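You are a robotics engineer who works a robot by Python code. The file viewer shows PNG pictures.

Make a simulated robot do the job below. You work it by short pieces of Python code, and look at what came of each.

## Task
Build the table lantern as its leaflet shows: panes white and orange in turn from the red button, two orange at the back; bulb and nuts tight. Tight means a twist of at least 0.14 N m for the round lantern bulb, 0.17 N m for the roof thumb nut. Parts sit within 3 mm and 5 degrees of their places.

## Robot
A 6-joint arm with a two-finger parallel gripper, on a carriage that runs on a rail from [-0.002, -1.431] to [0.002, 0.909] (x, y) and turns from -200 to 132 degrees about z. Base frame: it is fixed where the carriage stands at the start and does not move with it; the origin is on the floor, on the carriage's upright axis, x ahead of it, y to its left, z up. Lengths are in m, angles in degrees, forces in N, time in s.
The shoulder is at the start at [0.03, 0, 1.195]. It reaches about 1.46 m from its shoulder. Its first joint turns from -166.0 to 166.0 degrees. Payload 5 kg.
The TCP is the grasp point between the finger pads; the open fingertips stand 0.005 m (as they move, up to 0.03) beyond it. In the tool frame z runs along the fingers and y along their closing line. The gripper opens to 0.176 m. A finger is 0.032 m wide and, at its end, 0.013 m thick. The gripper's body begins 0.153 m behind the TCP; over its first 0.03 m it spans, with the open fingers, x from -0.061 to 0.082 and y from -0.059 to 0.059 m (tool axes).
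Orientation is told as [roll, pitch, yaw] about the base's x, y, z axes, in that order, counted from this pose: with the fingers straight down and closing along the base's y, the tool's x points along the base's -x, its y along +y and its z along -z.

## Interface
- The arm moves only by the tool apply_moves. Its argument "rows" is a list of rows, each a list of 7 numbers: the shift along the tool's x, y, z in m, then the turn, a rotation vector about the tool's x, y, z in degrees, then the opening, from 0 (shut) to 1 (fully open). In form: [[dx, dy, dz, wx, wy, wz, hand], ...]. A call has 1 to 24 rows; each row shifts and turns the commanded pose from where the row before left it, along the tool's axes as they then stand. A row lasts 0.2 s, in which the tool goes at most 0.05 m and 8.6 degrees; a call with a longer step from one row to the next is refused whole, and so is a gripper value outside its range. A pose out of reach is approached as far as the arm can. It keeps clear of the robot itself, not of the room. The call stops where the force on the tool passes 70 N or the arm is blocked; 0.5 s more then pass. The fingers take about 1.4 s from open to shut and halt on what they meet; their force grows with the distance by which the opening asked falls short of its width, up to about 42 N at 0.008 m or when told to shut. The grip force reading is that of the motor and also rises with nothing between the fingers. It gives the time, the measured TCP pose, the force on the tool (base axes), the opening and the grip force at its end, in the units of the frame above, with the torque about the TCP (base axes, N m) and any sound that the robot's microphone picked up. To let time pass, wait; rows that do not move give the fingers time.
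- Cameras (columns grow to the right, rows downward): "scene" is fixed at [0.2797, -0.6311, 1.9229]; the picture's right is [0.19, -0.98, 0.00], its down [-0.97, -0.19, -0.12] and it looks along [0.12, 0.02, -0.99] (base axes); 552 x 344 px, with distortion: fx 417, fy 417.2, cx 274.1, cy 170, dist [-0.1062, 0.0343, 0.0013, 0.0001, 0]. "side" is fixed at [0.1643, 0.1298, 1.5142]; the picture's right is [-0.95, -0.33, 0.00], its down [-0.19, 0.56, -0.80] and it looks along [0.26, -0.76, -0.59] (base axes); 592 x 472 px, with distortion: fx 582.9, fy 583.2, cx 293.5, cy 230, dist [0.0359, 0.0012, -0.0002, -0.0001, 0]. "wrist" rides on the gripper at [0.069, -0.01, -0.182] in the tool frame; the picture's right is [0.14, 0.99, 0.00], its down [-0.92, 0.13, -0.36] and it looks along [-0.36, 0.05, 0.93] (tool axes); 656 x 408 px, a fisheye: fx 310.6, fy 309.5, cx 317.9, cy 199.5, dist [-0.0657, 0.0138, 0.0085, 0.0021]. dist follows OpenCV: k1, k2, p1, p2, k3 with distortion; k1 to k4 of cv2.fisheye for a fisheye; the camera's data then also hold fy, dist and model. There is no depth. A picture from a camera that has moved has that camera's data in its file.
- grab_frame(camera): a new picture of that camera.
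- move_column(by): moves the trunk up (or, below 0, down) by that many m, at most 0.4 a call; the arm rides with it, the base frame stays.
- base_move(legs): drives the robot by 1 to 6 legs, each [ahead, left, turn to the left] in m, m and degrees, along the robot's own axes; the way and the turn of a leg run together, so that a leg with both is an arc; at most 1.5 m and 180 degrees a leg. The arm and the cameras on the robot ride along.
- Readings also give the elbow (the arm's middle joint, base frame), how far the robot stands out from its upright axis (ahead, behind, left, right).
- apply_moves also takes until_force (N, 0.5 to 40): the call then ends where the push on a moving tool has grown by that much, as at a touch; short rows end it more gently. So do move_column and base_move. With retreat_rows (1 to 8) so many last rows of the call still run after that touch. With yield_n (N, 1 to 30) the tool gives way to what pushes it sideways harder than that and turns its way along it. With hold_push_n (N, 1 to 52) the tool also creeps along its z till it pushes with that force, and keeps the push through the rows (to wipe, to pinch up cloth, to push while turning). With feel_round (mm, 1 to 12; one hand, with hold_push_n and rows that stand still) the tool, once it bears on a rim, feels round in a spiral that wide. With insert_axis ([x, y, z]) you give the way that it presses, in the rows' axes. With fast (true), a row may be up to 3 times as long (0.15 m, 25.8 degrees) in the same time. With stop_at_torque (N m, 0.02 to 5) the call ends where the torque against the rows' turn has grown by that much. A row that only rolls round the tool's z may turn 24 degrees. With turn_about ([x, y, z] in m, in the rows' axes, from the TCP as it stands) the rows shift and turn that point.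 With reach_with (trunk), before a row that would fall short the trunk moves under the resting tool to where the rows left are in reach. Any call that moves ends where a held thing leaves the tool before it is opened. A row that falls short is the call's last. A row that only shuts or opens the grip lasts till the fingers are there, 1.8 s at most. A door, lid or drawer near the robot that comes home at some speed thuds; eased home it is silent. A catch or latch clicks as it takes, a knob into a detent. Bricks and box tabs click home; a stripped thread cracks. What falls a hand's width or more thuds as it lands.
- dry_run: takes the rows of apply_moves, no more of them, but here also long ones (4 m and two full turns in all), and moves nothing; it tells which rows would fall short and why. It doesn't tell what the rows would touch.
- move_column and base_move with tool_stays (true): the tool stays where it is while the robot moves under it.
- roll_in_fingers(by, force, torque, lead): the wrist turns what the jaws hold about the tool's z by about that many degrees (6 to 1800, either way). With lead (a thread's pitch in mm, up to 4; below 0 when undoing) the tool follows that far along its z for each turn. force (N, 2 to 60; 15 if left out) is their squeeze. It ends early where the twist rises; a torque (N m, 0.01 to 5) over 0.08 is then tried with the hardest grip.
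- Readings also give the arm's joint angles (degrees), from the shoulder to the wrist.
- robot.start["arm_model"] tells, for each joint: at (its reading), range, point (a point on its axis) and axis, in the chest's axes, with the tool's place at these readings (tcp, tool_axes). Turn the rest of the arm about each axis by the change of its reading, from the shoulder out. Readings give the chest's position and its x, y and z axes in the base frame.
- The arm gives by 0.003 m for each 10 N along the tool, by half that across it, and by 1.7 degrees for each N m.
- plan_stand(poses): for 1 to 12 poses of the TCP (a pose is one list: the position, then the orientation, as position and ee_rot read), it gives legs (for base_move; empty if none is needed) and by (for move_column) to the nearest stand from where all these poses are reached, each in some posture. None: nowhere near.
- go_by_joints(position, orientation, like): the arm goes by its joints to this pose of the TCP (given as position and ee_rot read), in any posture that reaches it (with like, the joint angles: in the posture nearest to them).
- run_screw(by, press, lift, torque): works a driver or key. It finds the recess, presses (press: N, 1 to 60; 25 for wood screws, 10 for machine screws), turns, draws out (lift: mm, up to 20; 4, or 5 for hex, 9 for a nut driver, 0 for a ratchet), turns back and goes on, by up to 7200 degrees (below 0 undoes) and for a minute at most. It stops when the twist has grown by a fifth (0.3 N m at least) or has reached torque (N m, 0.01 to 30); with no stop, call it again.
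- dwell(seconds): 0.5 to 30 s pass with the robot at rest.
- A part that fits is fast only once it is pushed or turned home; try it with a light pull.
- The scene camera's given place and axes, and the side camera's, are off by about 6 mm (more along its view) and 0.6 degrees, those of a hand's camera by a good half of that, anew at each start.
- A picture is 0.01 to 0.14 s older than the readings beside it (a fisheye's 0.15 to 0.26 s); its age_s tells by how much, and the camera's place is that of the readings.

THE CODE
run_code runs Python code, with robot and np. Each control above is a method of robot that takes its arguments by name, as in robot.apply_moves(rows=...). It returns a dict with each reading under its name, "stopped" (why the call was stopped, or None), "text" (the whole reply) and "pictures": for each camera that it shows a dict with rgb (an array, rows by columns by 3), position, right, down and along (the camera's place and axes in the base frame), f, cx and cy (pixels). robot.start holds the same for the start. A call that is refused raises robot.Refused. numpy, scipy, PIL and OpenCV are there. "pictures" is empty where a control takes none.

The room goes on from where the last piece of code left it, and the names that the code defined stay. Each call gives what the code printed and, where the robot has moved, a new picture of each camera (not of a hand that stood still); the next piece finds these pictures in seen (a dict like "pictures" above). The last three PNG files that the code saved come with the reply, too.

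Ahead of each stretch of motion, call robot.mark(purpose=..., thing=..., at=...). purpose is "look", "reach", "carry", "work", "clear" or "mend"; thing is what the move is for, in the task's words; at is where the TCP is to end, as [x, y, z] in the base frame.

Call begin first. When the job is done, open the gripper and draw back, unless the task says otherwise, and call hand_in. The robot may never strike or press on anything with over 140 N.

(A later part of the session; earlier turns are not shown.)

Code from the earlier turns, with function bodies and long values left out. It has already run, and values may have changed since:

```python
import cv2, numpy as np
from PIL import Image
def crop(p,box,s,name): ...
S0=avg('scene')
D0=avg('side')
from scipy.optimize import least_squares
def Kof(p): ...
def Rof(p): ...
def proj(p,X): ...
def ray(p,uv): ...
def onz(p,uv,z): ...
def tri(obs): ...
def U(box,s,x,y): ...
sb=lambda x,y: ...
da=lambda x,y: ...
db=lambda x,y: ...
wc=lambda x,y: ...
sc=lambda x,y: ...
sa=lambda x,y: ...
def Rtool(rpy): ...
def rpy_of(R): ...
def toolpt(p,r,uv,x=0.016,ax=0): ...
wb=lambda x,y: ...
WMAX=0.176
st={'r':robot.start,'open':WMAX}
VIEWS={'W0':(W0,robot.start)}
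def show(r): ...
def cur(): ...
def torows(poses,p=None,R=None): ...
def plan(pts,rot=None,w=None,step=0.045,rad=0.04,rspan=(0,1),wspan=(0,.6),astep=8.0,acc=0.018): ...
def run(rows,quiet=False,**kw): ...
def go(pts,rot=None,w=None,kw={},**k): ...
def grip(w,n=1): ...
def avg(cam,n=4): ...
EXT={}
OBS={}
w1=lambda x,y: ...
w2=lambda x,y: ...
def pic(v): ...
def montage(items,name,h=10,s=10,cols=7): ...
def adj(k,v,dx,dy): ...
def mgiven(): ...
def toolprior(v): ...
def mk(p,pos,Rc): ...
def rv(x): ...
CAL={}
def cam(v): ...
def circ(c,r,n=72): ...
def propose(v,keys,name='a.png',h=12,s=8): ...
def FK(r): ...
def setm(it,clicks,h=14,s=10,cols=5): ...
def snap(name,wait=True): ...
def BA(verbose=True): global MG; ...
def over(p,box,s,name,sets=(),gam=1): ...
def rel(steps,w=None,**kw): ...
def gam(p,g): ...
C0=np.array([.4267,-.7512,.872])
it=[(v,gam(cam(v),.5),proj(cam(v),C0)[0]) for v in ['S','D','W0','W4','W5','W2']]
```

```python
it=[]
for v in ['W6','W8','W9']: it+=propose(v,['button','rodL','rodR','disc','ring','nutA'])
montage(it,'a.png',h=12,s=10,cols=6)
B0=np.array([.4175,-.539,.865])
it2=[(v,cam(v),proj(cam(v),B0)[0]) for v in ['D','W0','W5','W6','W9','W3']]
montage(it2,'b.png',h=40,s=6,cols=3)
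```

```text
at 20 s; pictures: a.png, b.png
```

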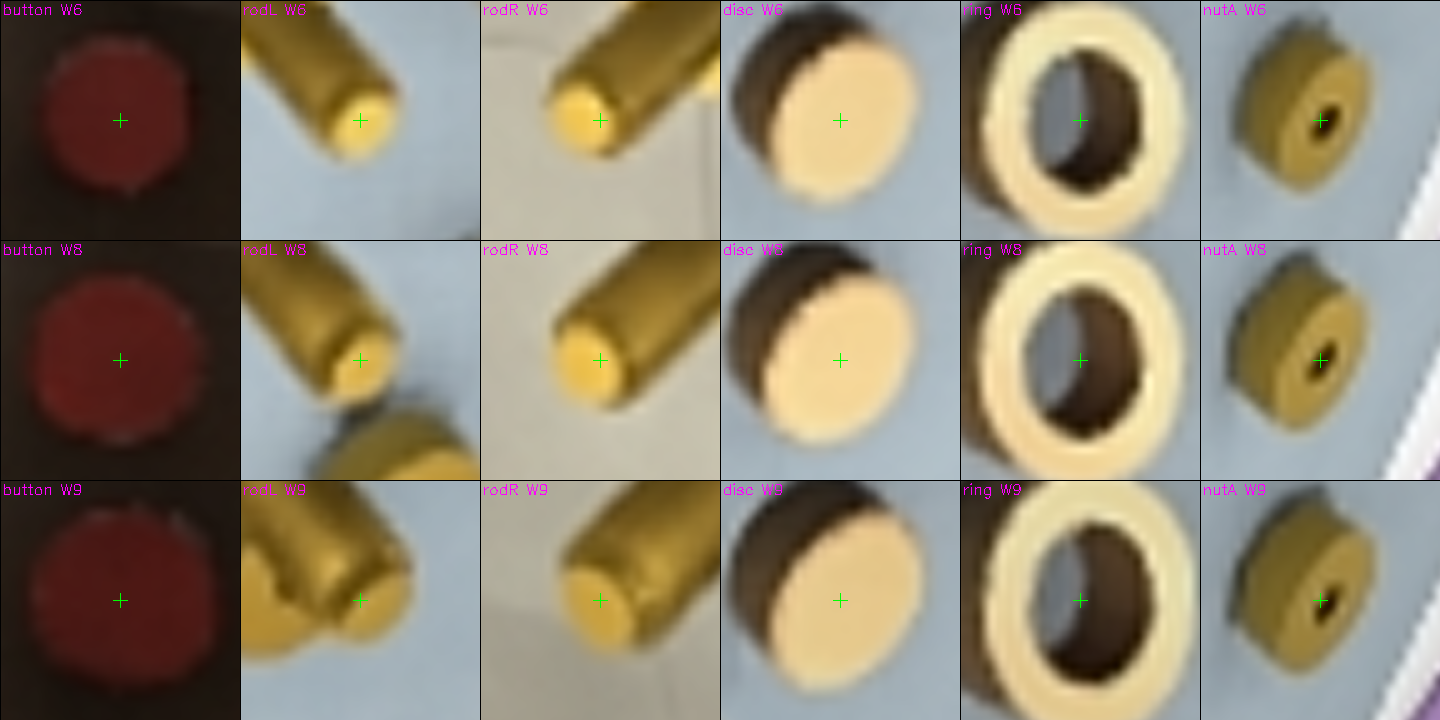

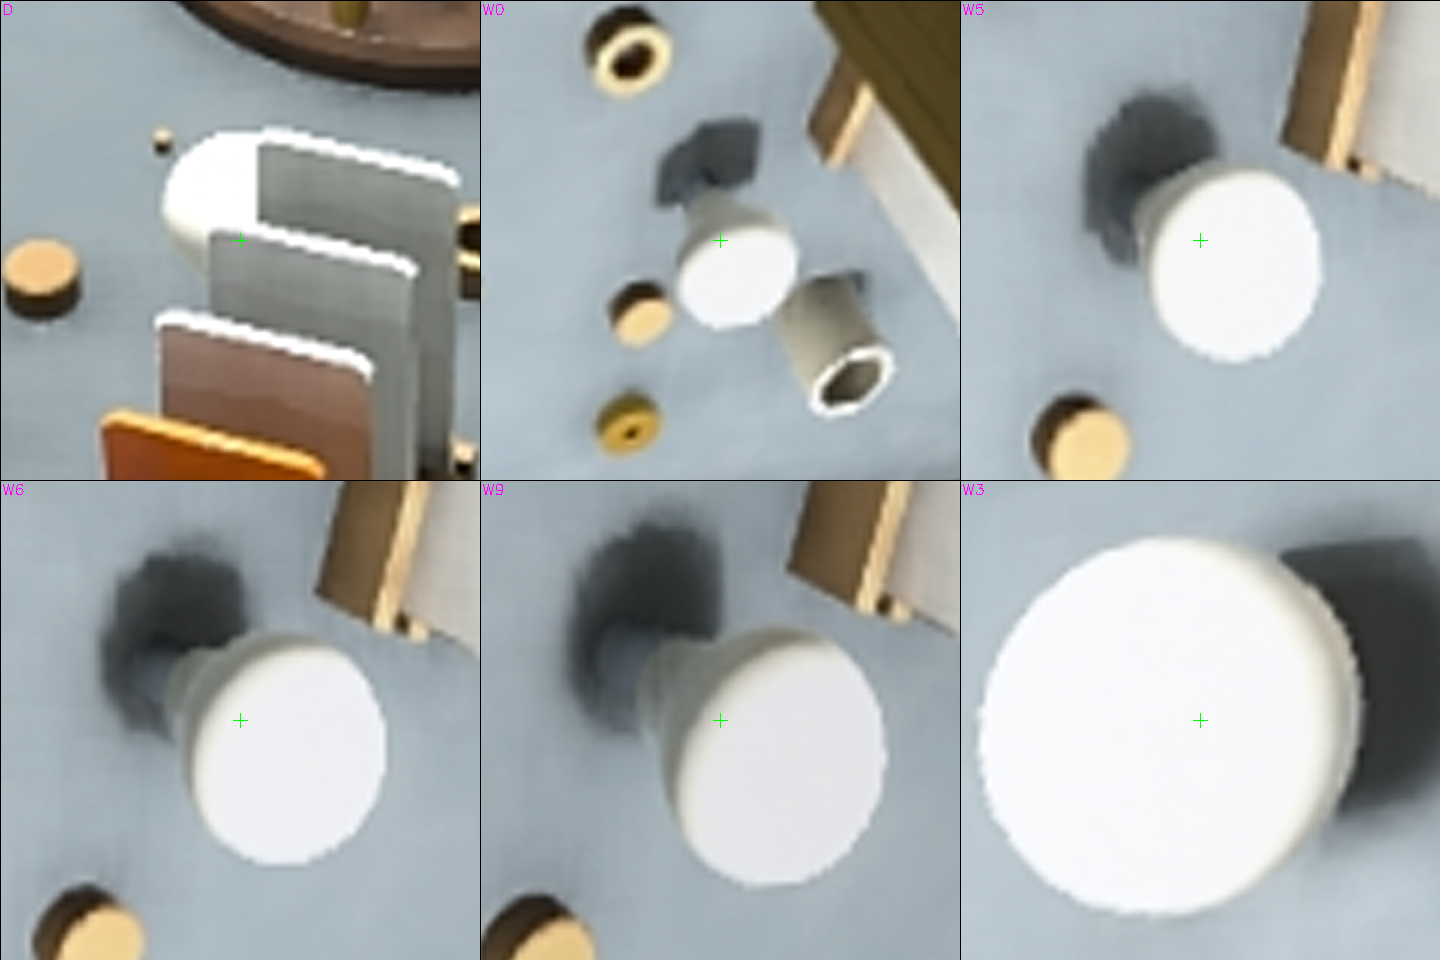

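```python
setm(it,[(117,114),(363,127),(582,117),(843,120),(1085,121),(1325,122),(117,360),(362,369),(589,364),(839,358),(1084,361),(1322,360),(123,601),(373,603),(598,609),(847,600),(1093,604),(1327,602)],h=12,s=10,cols=6)
OBS['socket']['W9']=U((280,120),10,432,744)
BA()
def mpt(it,i,x,y,h,s,cols): return it[i][2]+(np.array([x,y])-[(i%cols)*2*h*s+h*s,(i//cols)*2*h*s+h*s])/s
E={'D':(0,[(163,205),(175,162),(205,138),(240,131)]),'W0':(1,[(677,280),(700,322),(735,328),(780,305),(798,255)]),'W5':(2,[(1250,169),(1305,200),(1323,265),(1295,335),(1235,362),(1170,330)]),'W6':(3,[(300,634),(365,672),(387,745),(355,830),(280,865),(210,832)]),'W9':(4,[(800,630),(865,675),(886,755),(850,850),(770,886),(700,850)]),'W3':(5,[(980,735),(1170,537),(1362,710),(1160,915),(1035,595),(1030,860),(1305,850)])}
RY=[(cam(v)['position'],ray(cam(v),mpt(it2,i,x,y,40,6,3))) for v,(i,L) in E.items() for x,y in L]
f=lambda x:[np.linalg.norm(np.cross(x[:3]-o,d))-x[3] for o,d in RY]
s=least_squares(f,[*B0,.02]);print(s.x,np.round(s.fun*1000,1));BULB=s.x
```

```text
rms 0.4698753409877929 0.6635347723921029 tm [ 0.0701 -0.0123 -0.1819] sd [0.001  0.0003 0.0013] dR [-0.142  -0.2627  0.3581] 
fing [0.0006 0.016  0.0172 0.0187 0.0445 0.0175 0.0195 0.0954 0.005  0.0306]
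W0 true-read [-0.0004  0.0008  0.0003] [ 0.07 -0.02 -0.05]
W1 true-read [-0.001   0.0011  0.0006] [-0.24  0.1   0.03]
W2 true-read [-0.0004  0.0008  0.    ] [ 0.02  0.25 -0.  ]
W3 true-read [-0.0004  0.0002 -0.0002] [0.05 0.13 0.02]
W4 true-read [ 0.0003 -0.0009  0.0045] [ 0.39  0.01 -0.46]
W5 true-read [-0.0004 -0.0009  0.0002] [-0.   -0.07  0.02]
W6 true-read [ 0.0008  0.0004 -0.    ] [-0.04 -0.03  0.04]
W8 true-read [ 0.0002 -0.0003 -0.0005] [ 0.   -0.02 -0.  ]
W9 true-read [-0.0004 -0.0007  0.0003] [-0.01  0.05 -0.01]
button [ 0.3427 -0.7513  0.8535] sd [0.0011 0.0003 0.0015] {}
rodL [ 0.4264 -0.6634  0.9912] sd [0.0011 0.0004 0.0014] {'S': [-0.1, -1.0]}
rodR [ 0.4262 -0.8389  0.9913] sd [0.0011 0.0004 0.0014] {}
sleeve [ 0.4824 -0.4541  0.873 ] sd [0.0012 0.0008 0.0017] {}
nutB [ 0.5335 -0.5195  0.8443] sd [0.0012 0.0007 0.0017] {}
disc [ 0.4765 -0.5365  0.8415] sd [0.0011 0.0006 0.0016] {}
ring [ 0.3615 -0.5863  0.8431] sd [0.0011 0.0005 0.0015] {}
ball1 [ 0.4666 -0.6065  0.8359] sd [0.0011 0.0006 0.0016] {}
ball2 [ 0.5364 -0.6064  0.8363] sd [0.0012 0.0006 0.0017] {}
nutA [ 0.4796 -0.3209  0.8442] sd [0.0012 0.0011 0.0017] {}
socket [ 0.4261 -0.7512  0.8927] sd [0.0012 0.0004 0.0019] {}
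ear [ 0.5765 -0.8235  0.8356] sd [0.0014 0.0012 0.002 ] {}
o1 [ 0.3663 -0.2833  0.9526] sd [0.0016 0.0018 0.0027] {}
o2 [ 0.366  -0.3166  0.9535] sd [0.0016 0.0018 0.0026] {}
o3 [ 0.3664 -0.351   0.9528] sd [0.0016 0.0018 0.0026] {}
o4 [ 0.3665 -0.3854  0.9527] sd [0.0016 0.0018 0.0026] {}
w1 [ 0.3668 -0.4195  0.9524] sd [0.0016 0.0018 0.0026] {}
w2 [ 0.3667 -0.454   0.9519] sd [0.0016 0.0018 0.0026] {'S': [0.0, 0.6]}
w3 [ 0.3669 -0.4884  0.9525] sd [0.0016 0.0018 0.0025] {'S': [0.0, 0.7]}
lBR [ 0.6008 -0.6814  0.833 ] sd [0.0017 0.0009 0.0023] {}
lTR [ 0.7504 -0.6817  1.095 ] sd [0.0025 0.0019 0.0025] {'S': [0.2, 1.1], 'D': [-0.8, -0.2]}
[ 0.4177 -0.5379  0.8795  0.0204] [-0.3  0.3  0.  -0.  -0.2  1.   0.3  0.3  0.8 -0.9  0.2 -0.4 -0.2  0.4  0.2  0.1  0.5 -0.2 -0.6 -0.   0.5 -0.2  0.1 -0.4 -0.3 -0.1 -0.6 -0.2  0.1
  0.3 -0.2  0.6 -0.6  0.1]
at 20 s; pictures: none, as the robot has not moved
```

```python
CX=np.array([.4263,-.7512])
print(tri([(cam('D'),da(268,305)),(cam('W5'),[312,243]),(cam('W6'),[310,291]),(cam('W9'),[310,338])]))
print(tri([(cam('D'),da(485,495)),(cam('W1'),w1(438,395)),(cam('W6'),[430,198]),(cam('W9'),[460,228])]))
def rect(v,c,half,z,n,g=1):
    p=cam(v) if isinstance(v,str) else v
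    a=np.linspace(-half,half,n);X=np.stack(np.meshgrid(c[0]+a,c[1]+a,indexing='ij'),-1).reshape(-1,2)   # rows: +x down, cols: +y right
    uv=proj(p,np.c_[X,np.full(len(X),z)]).reshape(n,n,2).astype(np.float32)
    return cv2.remap(gam(p,g)['rgb'],uv[...,0],uv[...,1],cv2.INTER_CUBIC)
```

```text
(array([ 0.4944, -0.751 ,  0.9564]), [array([-0.2, -0. ]), array([ 0.7, -0.8]), array([-0. ,  0.3]), array([-1.1,  0.4])])
(array([ 0.4121, -0.6838,  0.9549]), [array([ 0., -0.]), array([0.4, 2. ]), array([-0.2, -2.6]), array([-0.5, -0.6])])
at 20 s; pictures: none, as the robot has not moved
```

```python
ZP=.956
def posts_img(v,ap=.0615,g=.6,n=900,half=.09,c=None):
    c=CX if c is None else c
    im=rect(v,c,half,ZP,n,g)
    for k in range(7):
        a=np.radians(180+k*360/7);nr=np.array([np.cos(a),np.sin(a)]);t=np.array([-nr[1],nr[0]])
        for s in np.linspace(-.026,.026,27):
            p=(nr*ap+t*s+half)/(2*half)*(n-1);cv2.circle(im,(int(round(p[1])),int(round(p[0]))),1,(0,255,0),-1)
    return im
Image.fromarray(posts_img('W9',n=1200)).save('a.png');Image.fromarray(posts_img('W5',n=1200)).save('b.png');Image.fromarray(posts_img('S')).save('c.png')
```

```text
at 20 s; pictures: a.png, b.png, c.png
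```

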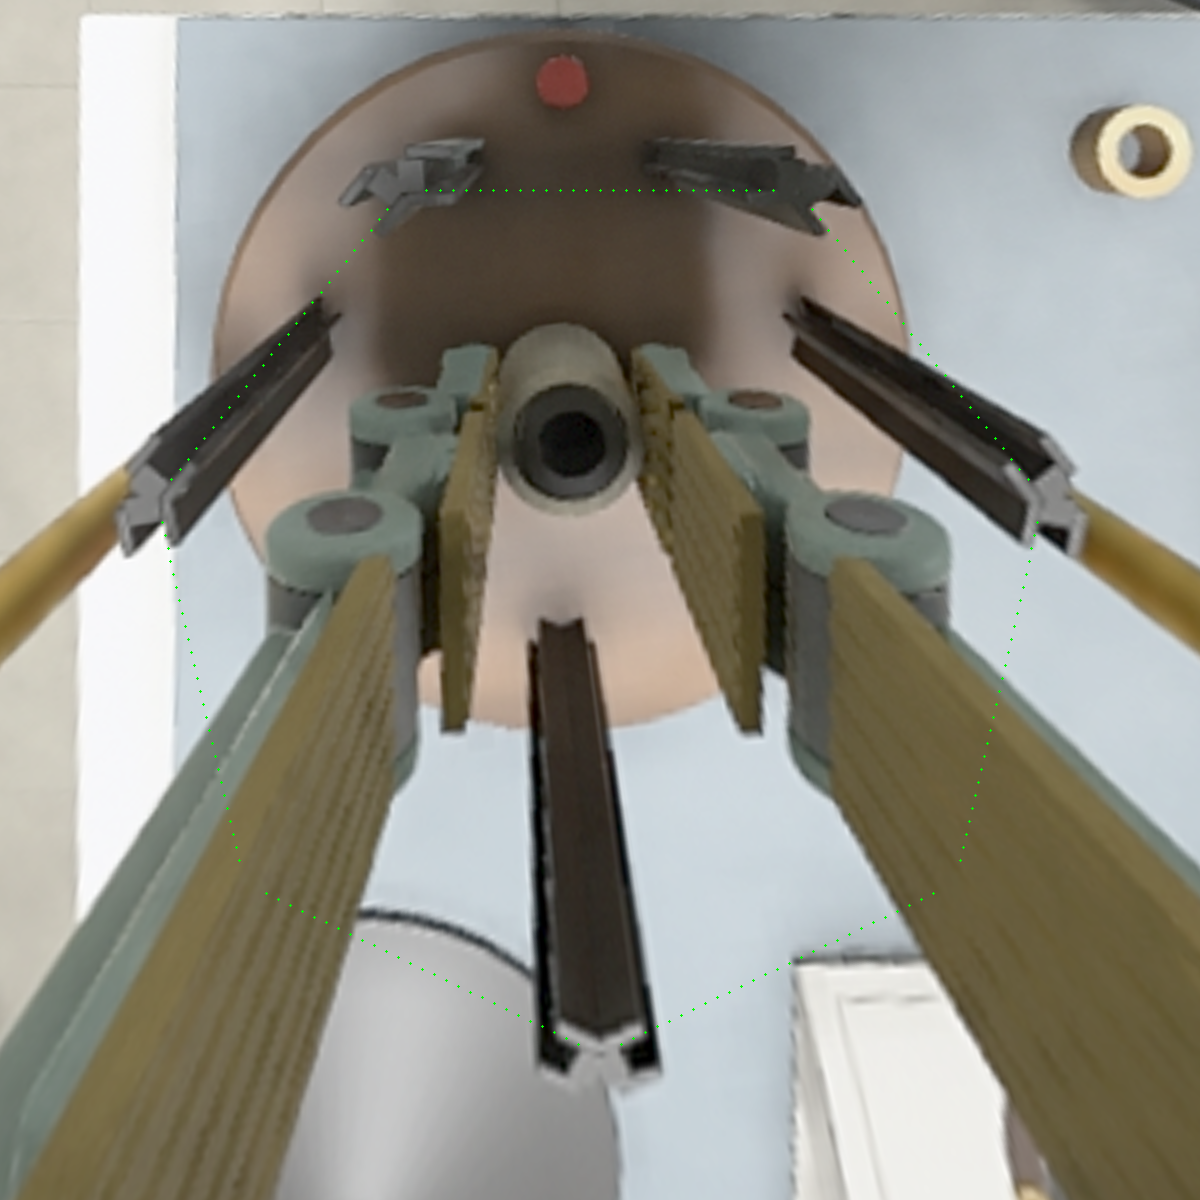

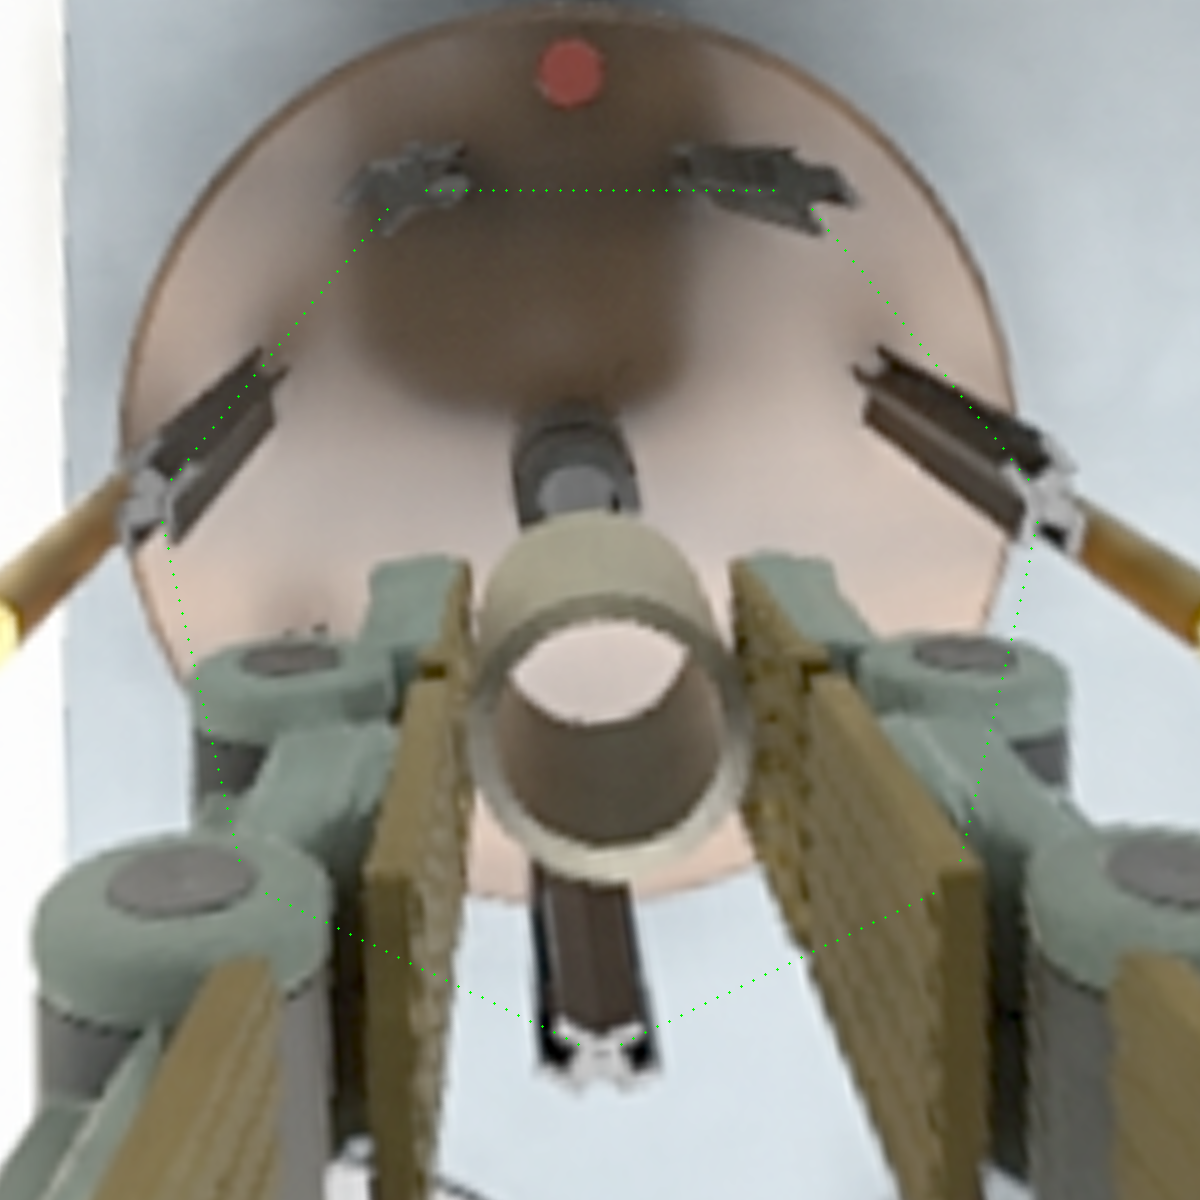

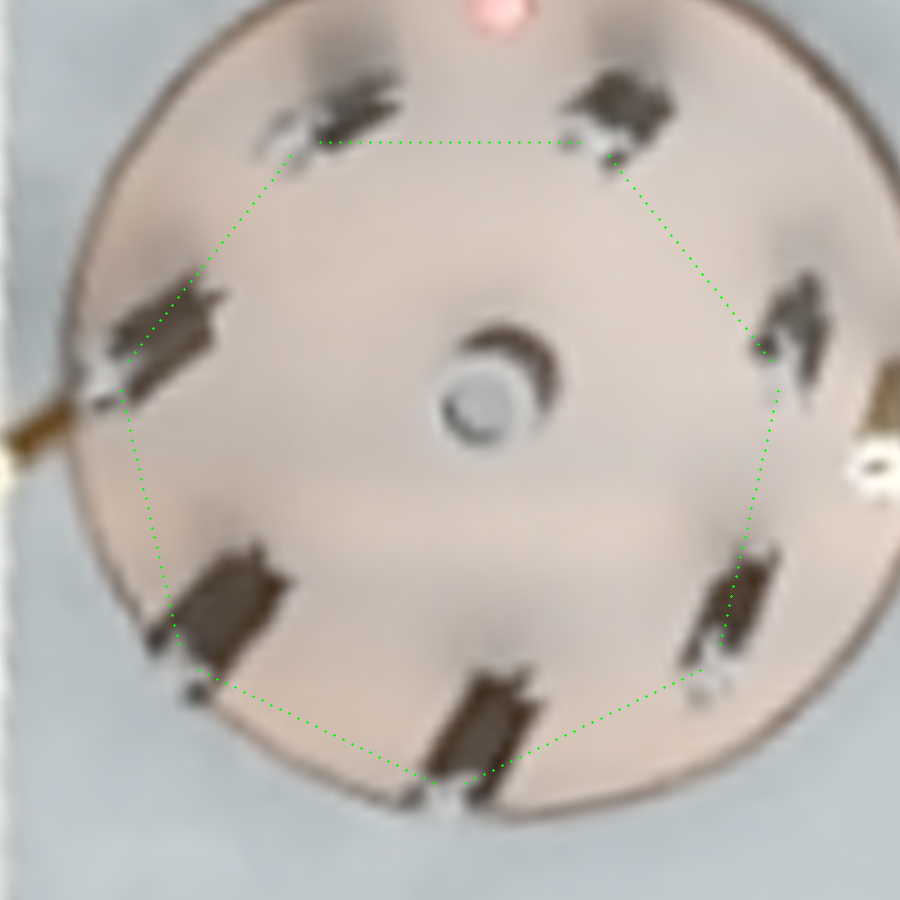

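```python
robot.mark(purpose='clear',thing='sleeve',at=[0.426,-0.751,1.04])
grip(0.045)
q,R=cur()
ps=plan([[q[0],q[1],1.055],[.4177,-.5379,1.05],[.4177,-.5379,.945]],rot=90,w=0.060,rad=.04,rspan=(.22,.8),wspan=(.28,1))
rows=torows(ps);print(len(rows));print(robot.dry_run(rows=rows[:24])['text'])
robot.mark(purpose='reach',thing='round lantern bulb',at=[0.4177,-0.5379,0.896])
run(rows)
snap('B1')
it=propose('B1',['button','rodL','disc','ring','nutA','nutB','ball1','ball2','lBR','socket'])
montage(it,'a.png',h=14,s=10,cols=5)
```

```text
t 20.7 pos [0.4264, -0.751, 0.9012] rot [0.0, 0.0, -0.1] F [0.1, -0.1, -0.3] T [-0.03, -0.05, 0.0] w 0.0448 g 0.1 j [62.2, 49.9, 0.0, 92.3, -0.1, 37.8, -62.0] stop None
   | mean force: [0.06, 0.1, -0.2]
   | joints allow a turn about the tool's z of: [230.0, -110.0]
18
every row is in reach
t 24.8 pos [0.4174, -0.5408, 0.9459] rot [0.2, -0.4, 89.9] F [0.8, -0.8, 1.3] T [0.0, -0.01, -0.03] w 0.0601 g 0.1 j [54.4, 37.1, 0.0, 117.9, 0.2, 25.3, -144.5] stop None
   | joints allow a turn about the tool's z of: [310.0, -30.0]
B1 pose [ 0.4175 -0.541   0.9461] [0.2, -0.4, 89.9] Fmean [0.04, -0.4, -0.24] cam in tool [ 0.0677 -0.0099 -0.183 ]
at 25 s; pictures: scene, wrist, side, a.png
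```

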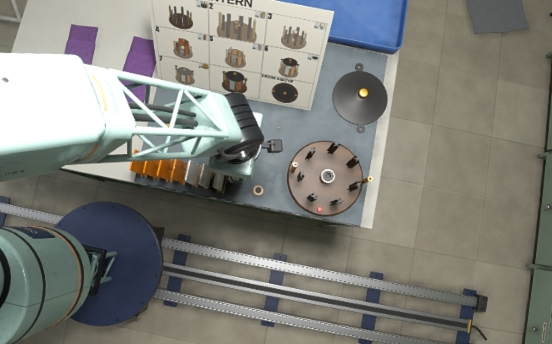

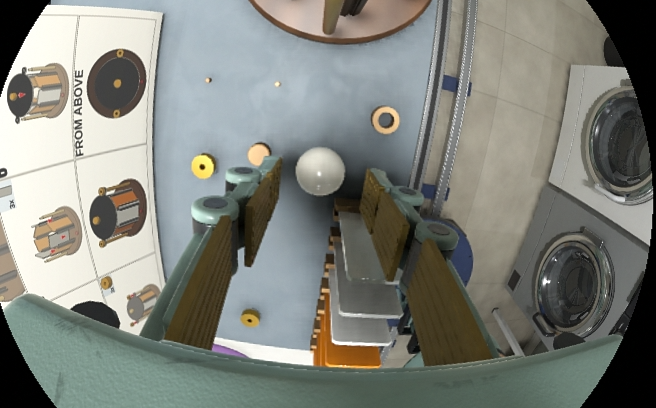

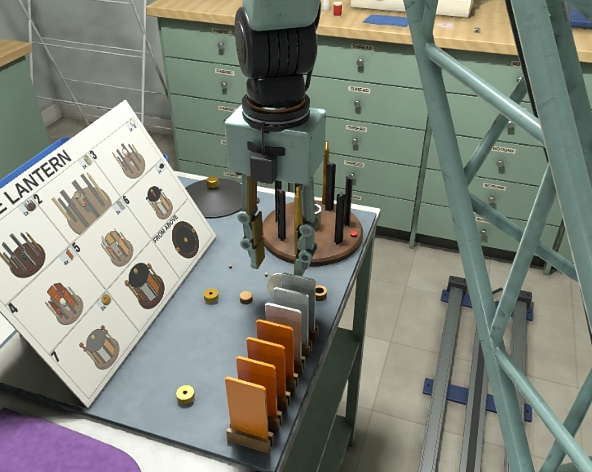

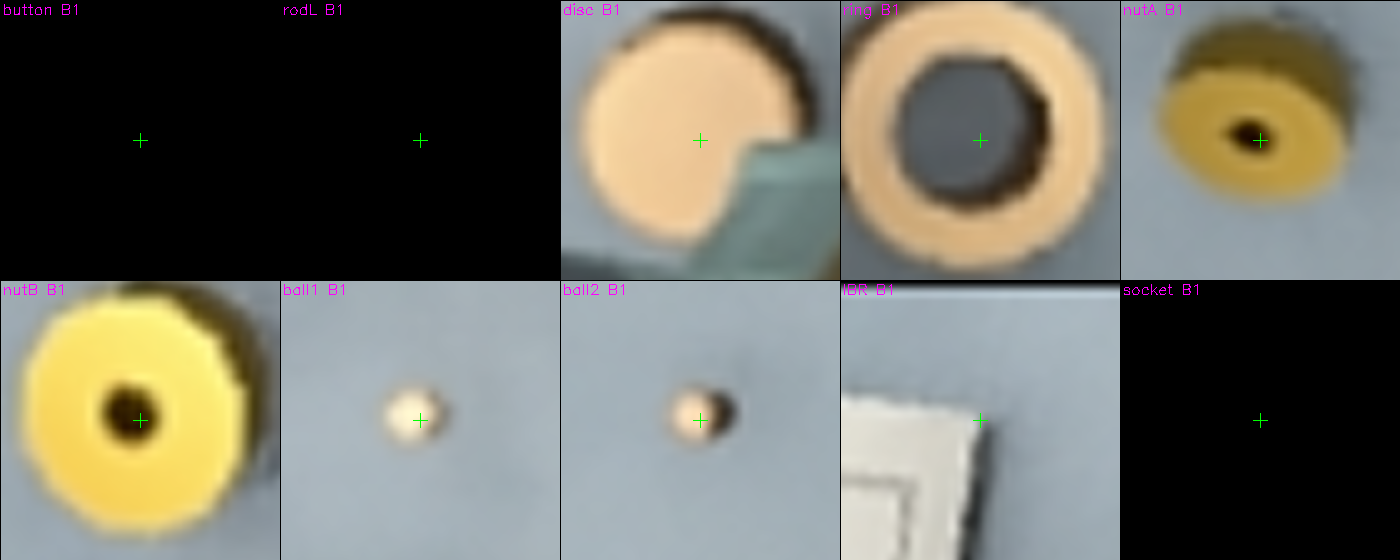

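```python
setm(it,[None,None,(691,131),(972,132),(1251,136),(131,414),(410,416),(692,416),(985,413),None])
BA()
def edgefit(p,uv0,r0,n=48,span=4,pol=0,angs=None,ch=None):
    im=p['rgb'].astype(np.float32);g=im.mean(2) if ch is None else im@np.array(ch,np.float32)
    a=np.linspace(0,2*np.pi,n,endpoint=False) if angs is None else np.radians(angs);rr=np.arange(r0-span,r0+span,.1);out=[]
    for t in a:
        xs=(uv0[0]+rr*np.cos(t)).astype(np.float32);ys=(uv0[1]+rr*np.sin(t)).astype(np.float32)
        v=cv2.remap(g,xs[None],ys[None],cv2.INTER_CUBIC)[0];d=np.gradient(cv2.GaussianBlur(v[None],(0,0),4)[0])
        i=np.argmax(np.abs(d) if pol==0 else pol*d);out.append((xs[i],ys[i]))
    return np.array(out)
def bulbedge(v,c):
    p=cam(v);u=proj(p,c)[0];d=c-p['position'];n=np.cross(d,p['down']);r=np.linalg.norm(proj(p,c+n/np.linalg.norm(n)*.0202)[0]-u)
    return edgefit(p,u,r,span=3.5,pol=-1)
RY=[(cam(v)['position'],d) for v in ['B1','W2','W3','W5','S'] for d in ray(cam(v),bulbedge(v,BULB[:3]))]+[(cam(v)['position'],ray(cam(v),mpt(it2,i,x,y,40,6,3))) for v,(i,L) in E.items() for x,y in L]
s=least_squares(f,[*B0,.02],loss='cauchy',f_scale=.0004,x_scale=.001);print(s.x,np.round(s.fun[:48]*1000,1));BULB=s.x
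crop(cam('B1'),(0,20,220,330),4,'a.png')
```

```text
rms 0.4666911613241144 0.6685907275033713 tm [ 0.0694 -0.0123 -0.1818] sd [0.0006 0.0003 0.0013] dR [-0.1524 -0.2619  0.3667] 
fing [0.0006 0.0153 0.0165 0.0187 0.0444 0.0168 0.0195 0.0952 0.005  0.0306]
W0 true-read [-0.0004  0.0008  0.0003] [ 0.07 -0.03 -0.05]
W1 true-read [-0.0009  0.0012  0.0007] [-0.22  0.09  0.03]
W2 true-read [-0.0003  0.001   0.0001] [ 0.03  0.25 -0.01]
W3 true-read [-0.0003  0.0003 -0.0002] [0.07 0.13 0.02]
W4 true-read [ 0.0003 -0.0009  0.0045] [ 0.4  -0.   -0.46]
W5 true-read [-0.0003 -0.0009  0.0002] [ 0.   -0.08  0.01]
W6 true-read [ 0.0008  0.0004 -0.    ] [-0.04 -0.04  0.03]
W8 true-read [ 0.0002 -0.0003 -0.0005] [ 0.01 -0.03 -0.01]
W9 true-read [-0.0004 -0.0007  0.0003] [-0.01  0.04 -0.02]
B1 true-read [ 0.0002  0.     -0.    ] [-0.05  0.08  0.03]
button [ 0.3434 -0.7512  0.8532] sd [0.0004 0.0003 0.0015] {}
rodL [ 0.4272 -0.6633  0.991 ] sd [0.0005 0.0004 0.0013] {'S': [-0.1, -1.0]}
rodR [ 0.4269 -0.8389  0.9911] sd [0.0006 0.0004 0.0014] {}
sleeve [ 0.4832 -0.454   0.8727] sd [0.0006 0.0006 0.0016] {}
nutB [ 0.5344 -0.5193  0.844 ] sd [0.0006 0.0006 0.0016] {}
disc [ 0.4774 -0.5364  0.8412] sd [0.0005 0.0005 0.0015] {}
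ring [ 0.3622 -0.5862  0.8429] sd [0.0004 0.0004 0.0014] {}
ball1 [ 0.4674 -0.6063  0.8358] sd [0.0005 0.0004 0.0015] {}
ball2 [ 0.5371 -0.6062  0.8362] sd [0.0006 0.0005 0.0016] {}
nutA [ 0.4805 -0.3206  0.844 ] sd [0.0006 0.0009 0.0016] {}
socket [ 0.4269 -0.7511  0.8925] sd [0.0007 0.0003 0.0019] {}
ear [ 0.5773 -0.8235  0.8353] sd [0.0009 0.0012 0.0019] {}
o1 [ 0.3671 -0.283   0.9524] sd [0.0013 0.0017 0.0026] {}
o2 [ 0.3668 -0.3163  0.9533] sd [0.0012 0.0017 0.0026] {}
o3 [ 0.3672 -0.3508  0.9526] sd [0.0012 0.0017 0.0026] {}
o4 [ 0.3673 -0.3852  0.9524] sd [0.0012 0.0017 0.0025] {}
w1 [ 0.3676 -0.4193  0.9522] sd [0.0012 0.0017 0.0025] {}
w2 [ 0.3675 -0.4538  0.9517] sd [0.0013 0.0018 0.0025] {'S': [0.0, 0.6]}
w3 [ 0.3677 -0.4882  0.9523] sd [0.0013 0.0018 0.0025] {'S': [0.0, 0.7]}
lBR [ 0.601  -0.6815  0.8328] sd [0.0013 0.0007 0.0022] {'B1': [-0.6, 0.1]}
lTR [ 0.7513 -0.6817  1.0948] sd [0.0023 0.0019 0.0025] {'S': [0.2, 1.1], 'D': [-0.7, -0.2]}
[ 0.4185 -0.5382  0.8788  0.0204] [ 0.2 -0.2  0.3  0.2  0.2  0.3  0.5  0.2 -0.  -0.1  0.  -0.4 -0.5 -0.5 -0.3 -0.4  0.2  0.   0.1  0.3 -0.1 -0.  -0.1 -0.2  0.   0.2 -0.1  0.2 -0.
  0.2 -0.2 -0.2  0.1  0.1  0.4  0.2  0.   0.3 -0.1  0.1 -0.1 -0.1 -0.2  0.2 -0.1  0.4  0.2  0.4]
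at 25 s; pictures: a.png
```

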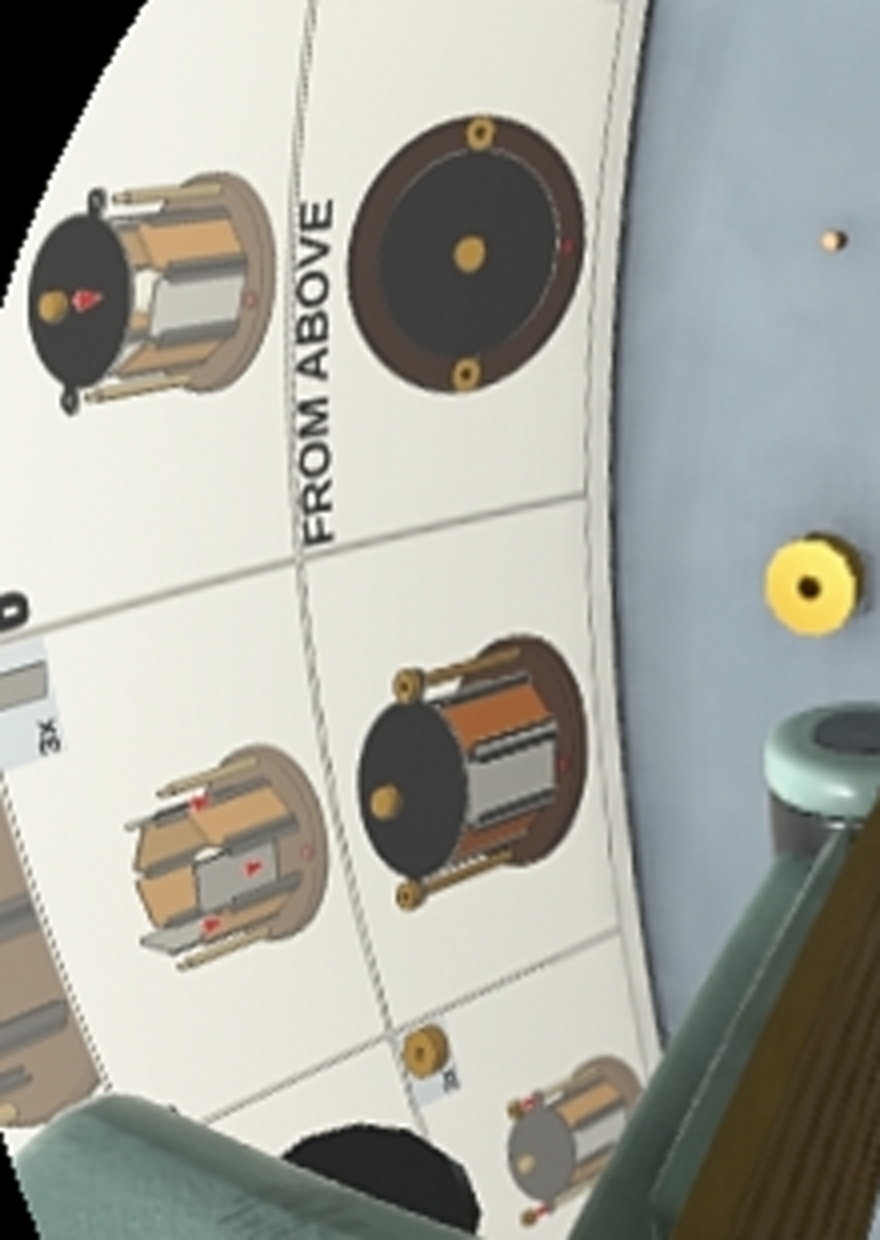

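```python
robot.mark(purpose='reach',thing='round lantern bulb',at=[0.4185,-0.5382,0.895])
go([[.4183,-.5382,.925],[.4183,-.5382,.898]],rot=90,rad=.012,acc=.008)
snap('B2')
def tcam(v): return mk(VIEWS[v][0],CAL['tm'],CAL['Rm'])
def tpose(v): return CAL['T'][v] if v in CAL['T'] else toolprior(v)
def bulb_in_tool(v,z0):
    p=tcam(v);c=np.array([0,0,z0])
    for it_ in range(2):
        u=proj(p,c)[0];r=np.linalg.norm(proj(p,c+[0,.0202,0])[0]-u)
        e=edgefit(p,u,r,span=3.5,pol=0);D=ray(p,e)
        s=least_squares(lambda x:np.linalg.norm(np.cross(np.r_[x[:2],z0]-p['position'],D),axis=1)-x[2],[0,0,.02],loss='cauchy',f_scale=.0003,x_scale=.001);c=np.r_[s.x[:2],z0]
    print('bulb in tool',s.x,np.median(np.abs(s.fun)));return c
q,R=tpose('B2');b=bulb_in_tool('B2',q[2]-.879);print(R@b)
over(cam('B2'),(260,130,400,250),8,'a.png',[circ(BULB,.0204)])
```

```text
t 26.7 pos [0.42, -0.536, 0.8979] rot [0.0, 0.2, 89.8] F [-0.5, 0.3, 0.2] T [-0.06, -0.02, 0.0] w 0.0601 g 0.0 j [53.9, 40.8, 0.0, 119.1, -0.3, 20.0, -143.4] stop None
   | joints allow a turn about the tool's z of: [310.0, -30.0]
B2 pose [ 0.4201 -0.5361  0.8975] [0.0, 0.2, 89.8] Fmean [0.04, -0.03, 0.31] cam in tool [ 0.0678 -0.0105 -0.1848]
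bulb in tool [0.0025 0.0019 0.0204] 0.00012482383481092138
[-0.0019 -0.0026 -0.0192]
at 27 s; pictures: scene, wrist, side, a.png
```

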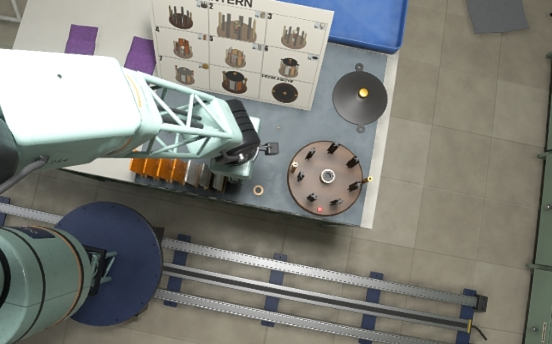

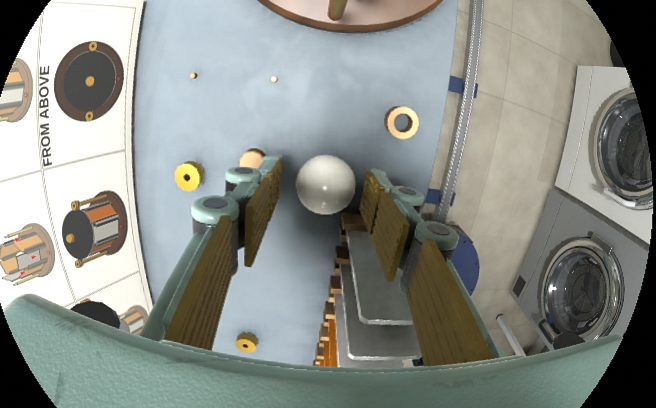

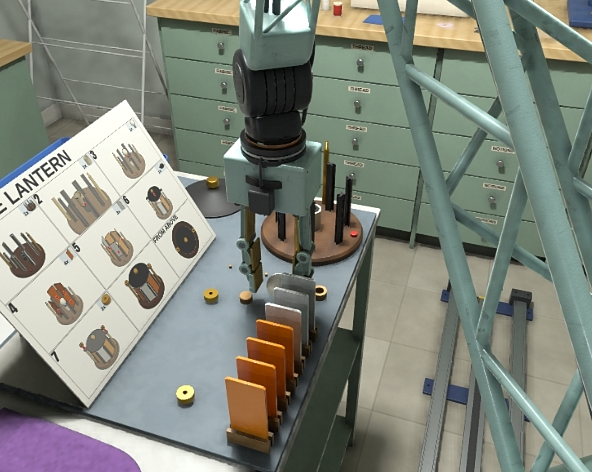

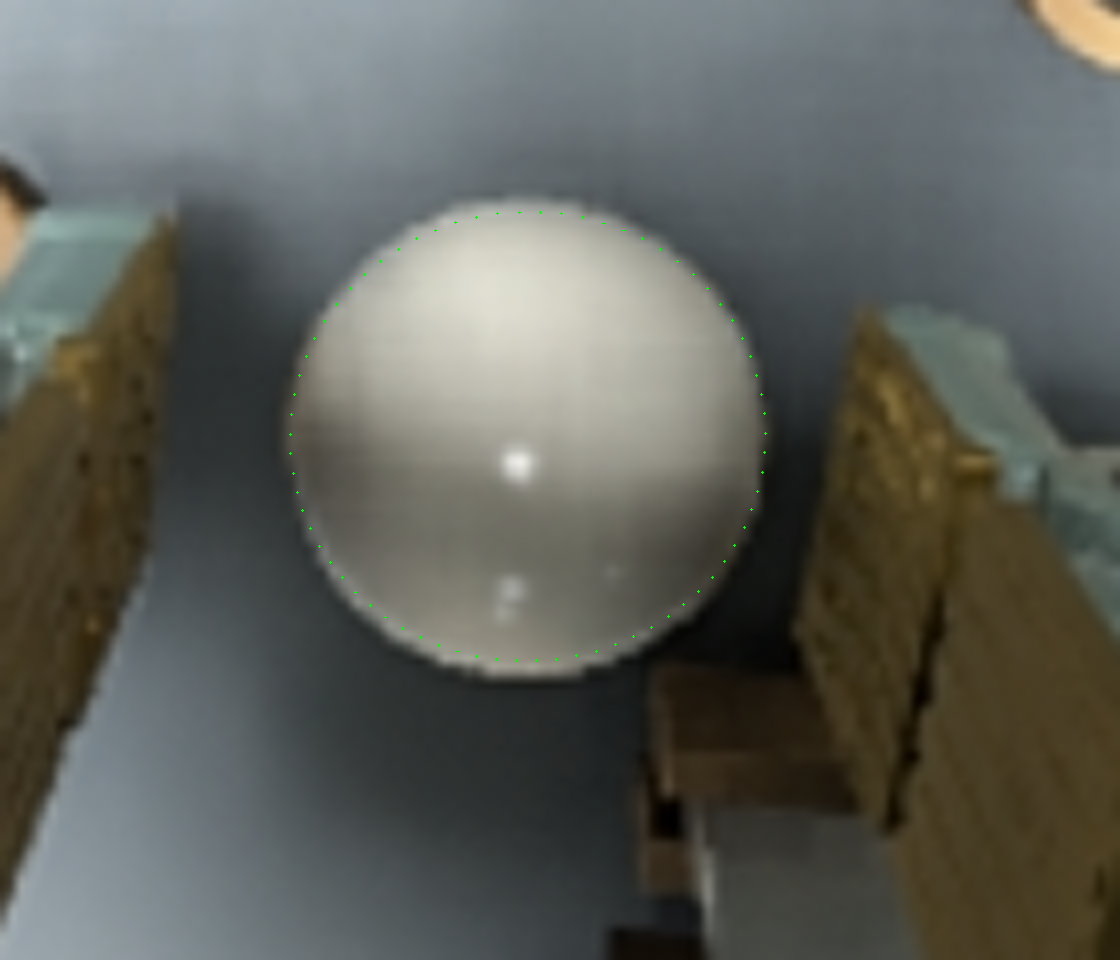

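```python
rel([[-.001,-.0013,-.0015,0,-.1,0],[-.0009,-.0013,-.0015,0,-.1,0]],w=0.05)
snap('B3');q,R=tpose('B3');b=bulb_in_tool('B3',q[2]-.879);print(R@b)
```

```text
t 28.4 pos [0.4184, -0.539, 0.8953] rot [-0.4, 0.2, 89.9] F [-0.2, 0.4, -0.4] T [-0.05, 0.01, -0.02] w 0.0498 g 0.1 j [54.3, 41.1, 0.0, 119.2, 0.3, 19.3, -144.4] stop None
   | joints allow a turn about the tool's z of: [310.0, -30.0]
B3 pose [ 0.4183 -0.539   0.8952] [-0.4, 0.2, 89.9] Fmean [0.25, -0.17, -0.15] cam in tool [ 0.0679 -0.0102 -0.1843]
bulb in tool [-0.0011  0.0005  0.0205] 0.00010402157951756516
[-0.0004  0.001  -0.0167]
at 29 s; pictures: scene, wrist, side
```

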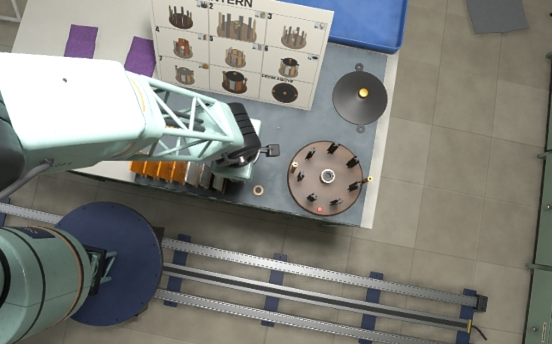

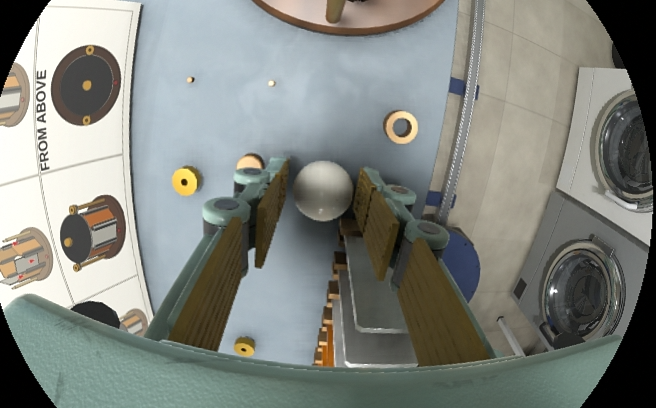

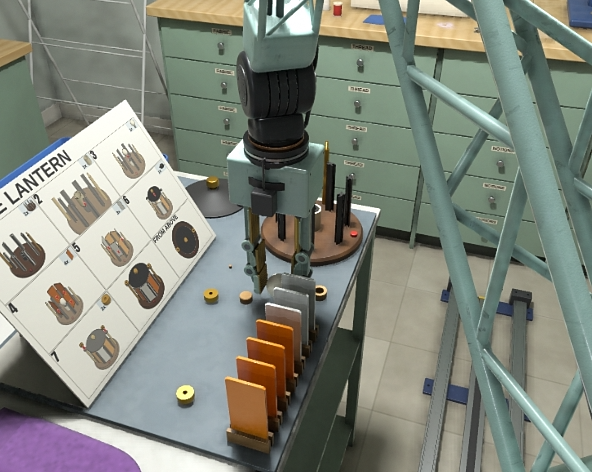

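```python
q,R=cur()
run([[*(R.T@[-.0003,.0008,0]),0,0,0,.05/WMAX],[0,0,0,0,0,0,.034/WMAX]])
snap('B4');q,R=tpose('B4');ZB=q[2]-.879;b=bulb_in_tool('B4',ZB);print(R@b,ZB)
if st['r']['grip_force']>10 and np.hypot(b[0],b[1])<.002:
    robot.mark(purpose='carry',thing='round lantern bulb',at=[0.427,-0.7511,0.955])
    go([[.4185,-.539,1.075],[.427,-.7511,1.082],[.427,-.7511,1.0]],rot=90,rad=.05)
    snap('B5');b=bulb_in_tool('B5',ZB)
    it=propose('B5',['button','rodL','rodR','socket','ring','disc','nutB','ball1','ball2','ear'])
    montage(it,'a.png',h=14,s=10,cols=5)
    crop(EXT['B5'][1],(260,130,370,270),7,'b.png')
```

```text
t 29.7 pos [0.4165, -0.538, 0.895] rot [-0.2, 0.3, 89.9] F [-0.1, 0.6, -0.1] T [0.0, 0.03, -0.02] w 0.04 g 24.2 j [54.3, 41.0, 0.0, 119.4, 0.2, 19.1, -144.4] stop None
   | joints allow a turn about the tool's z of: [310.0, -30.0]
B4 pose [ 0.4165 -0.5379  0.895 ] [-0.4, 0.4, 90.0] Fmean [0.2, -0.22, 0.15] cam in tool [ 0.0686 -0.0115 -0.1826]
bulb in tool [-0.     -0.0002  0.0204] 0.0001514095122759733
[ 0.0003 -0.0001 -0.0158] 0.015821850053040154
t 33.0 pos [0.4274, -0.7518, 0.9983] rot [0.0, 0.1, 90.0] F [0.1, -1.1, -0.2] T [0.0, 0.02, 0.02] w 0.04 g 24.4 j [62.1, 44.1, 0.0, 90.6, -0.2, 45.3, -152.0] stop None
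   | joints allow a turn about the tool's z of: [320.0, -20.0]
B5 pose [ 0.4273 -0.7519  0.9983] [0.0, 0.1, 90.0] Fmean [0.02, 0.02, -0.03] cam in tool [ 0.0674 -0.011  -0.1827]
bulb in tool [0.0002 0.0001 0.0204] 0.00022502945356945268
at 34 s; pictures: scene, wrist, side, a.png, b.png
```

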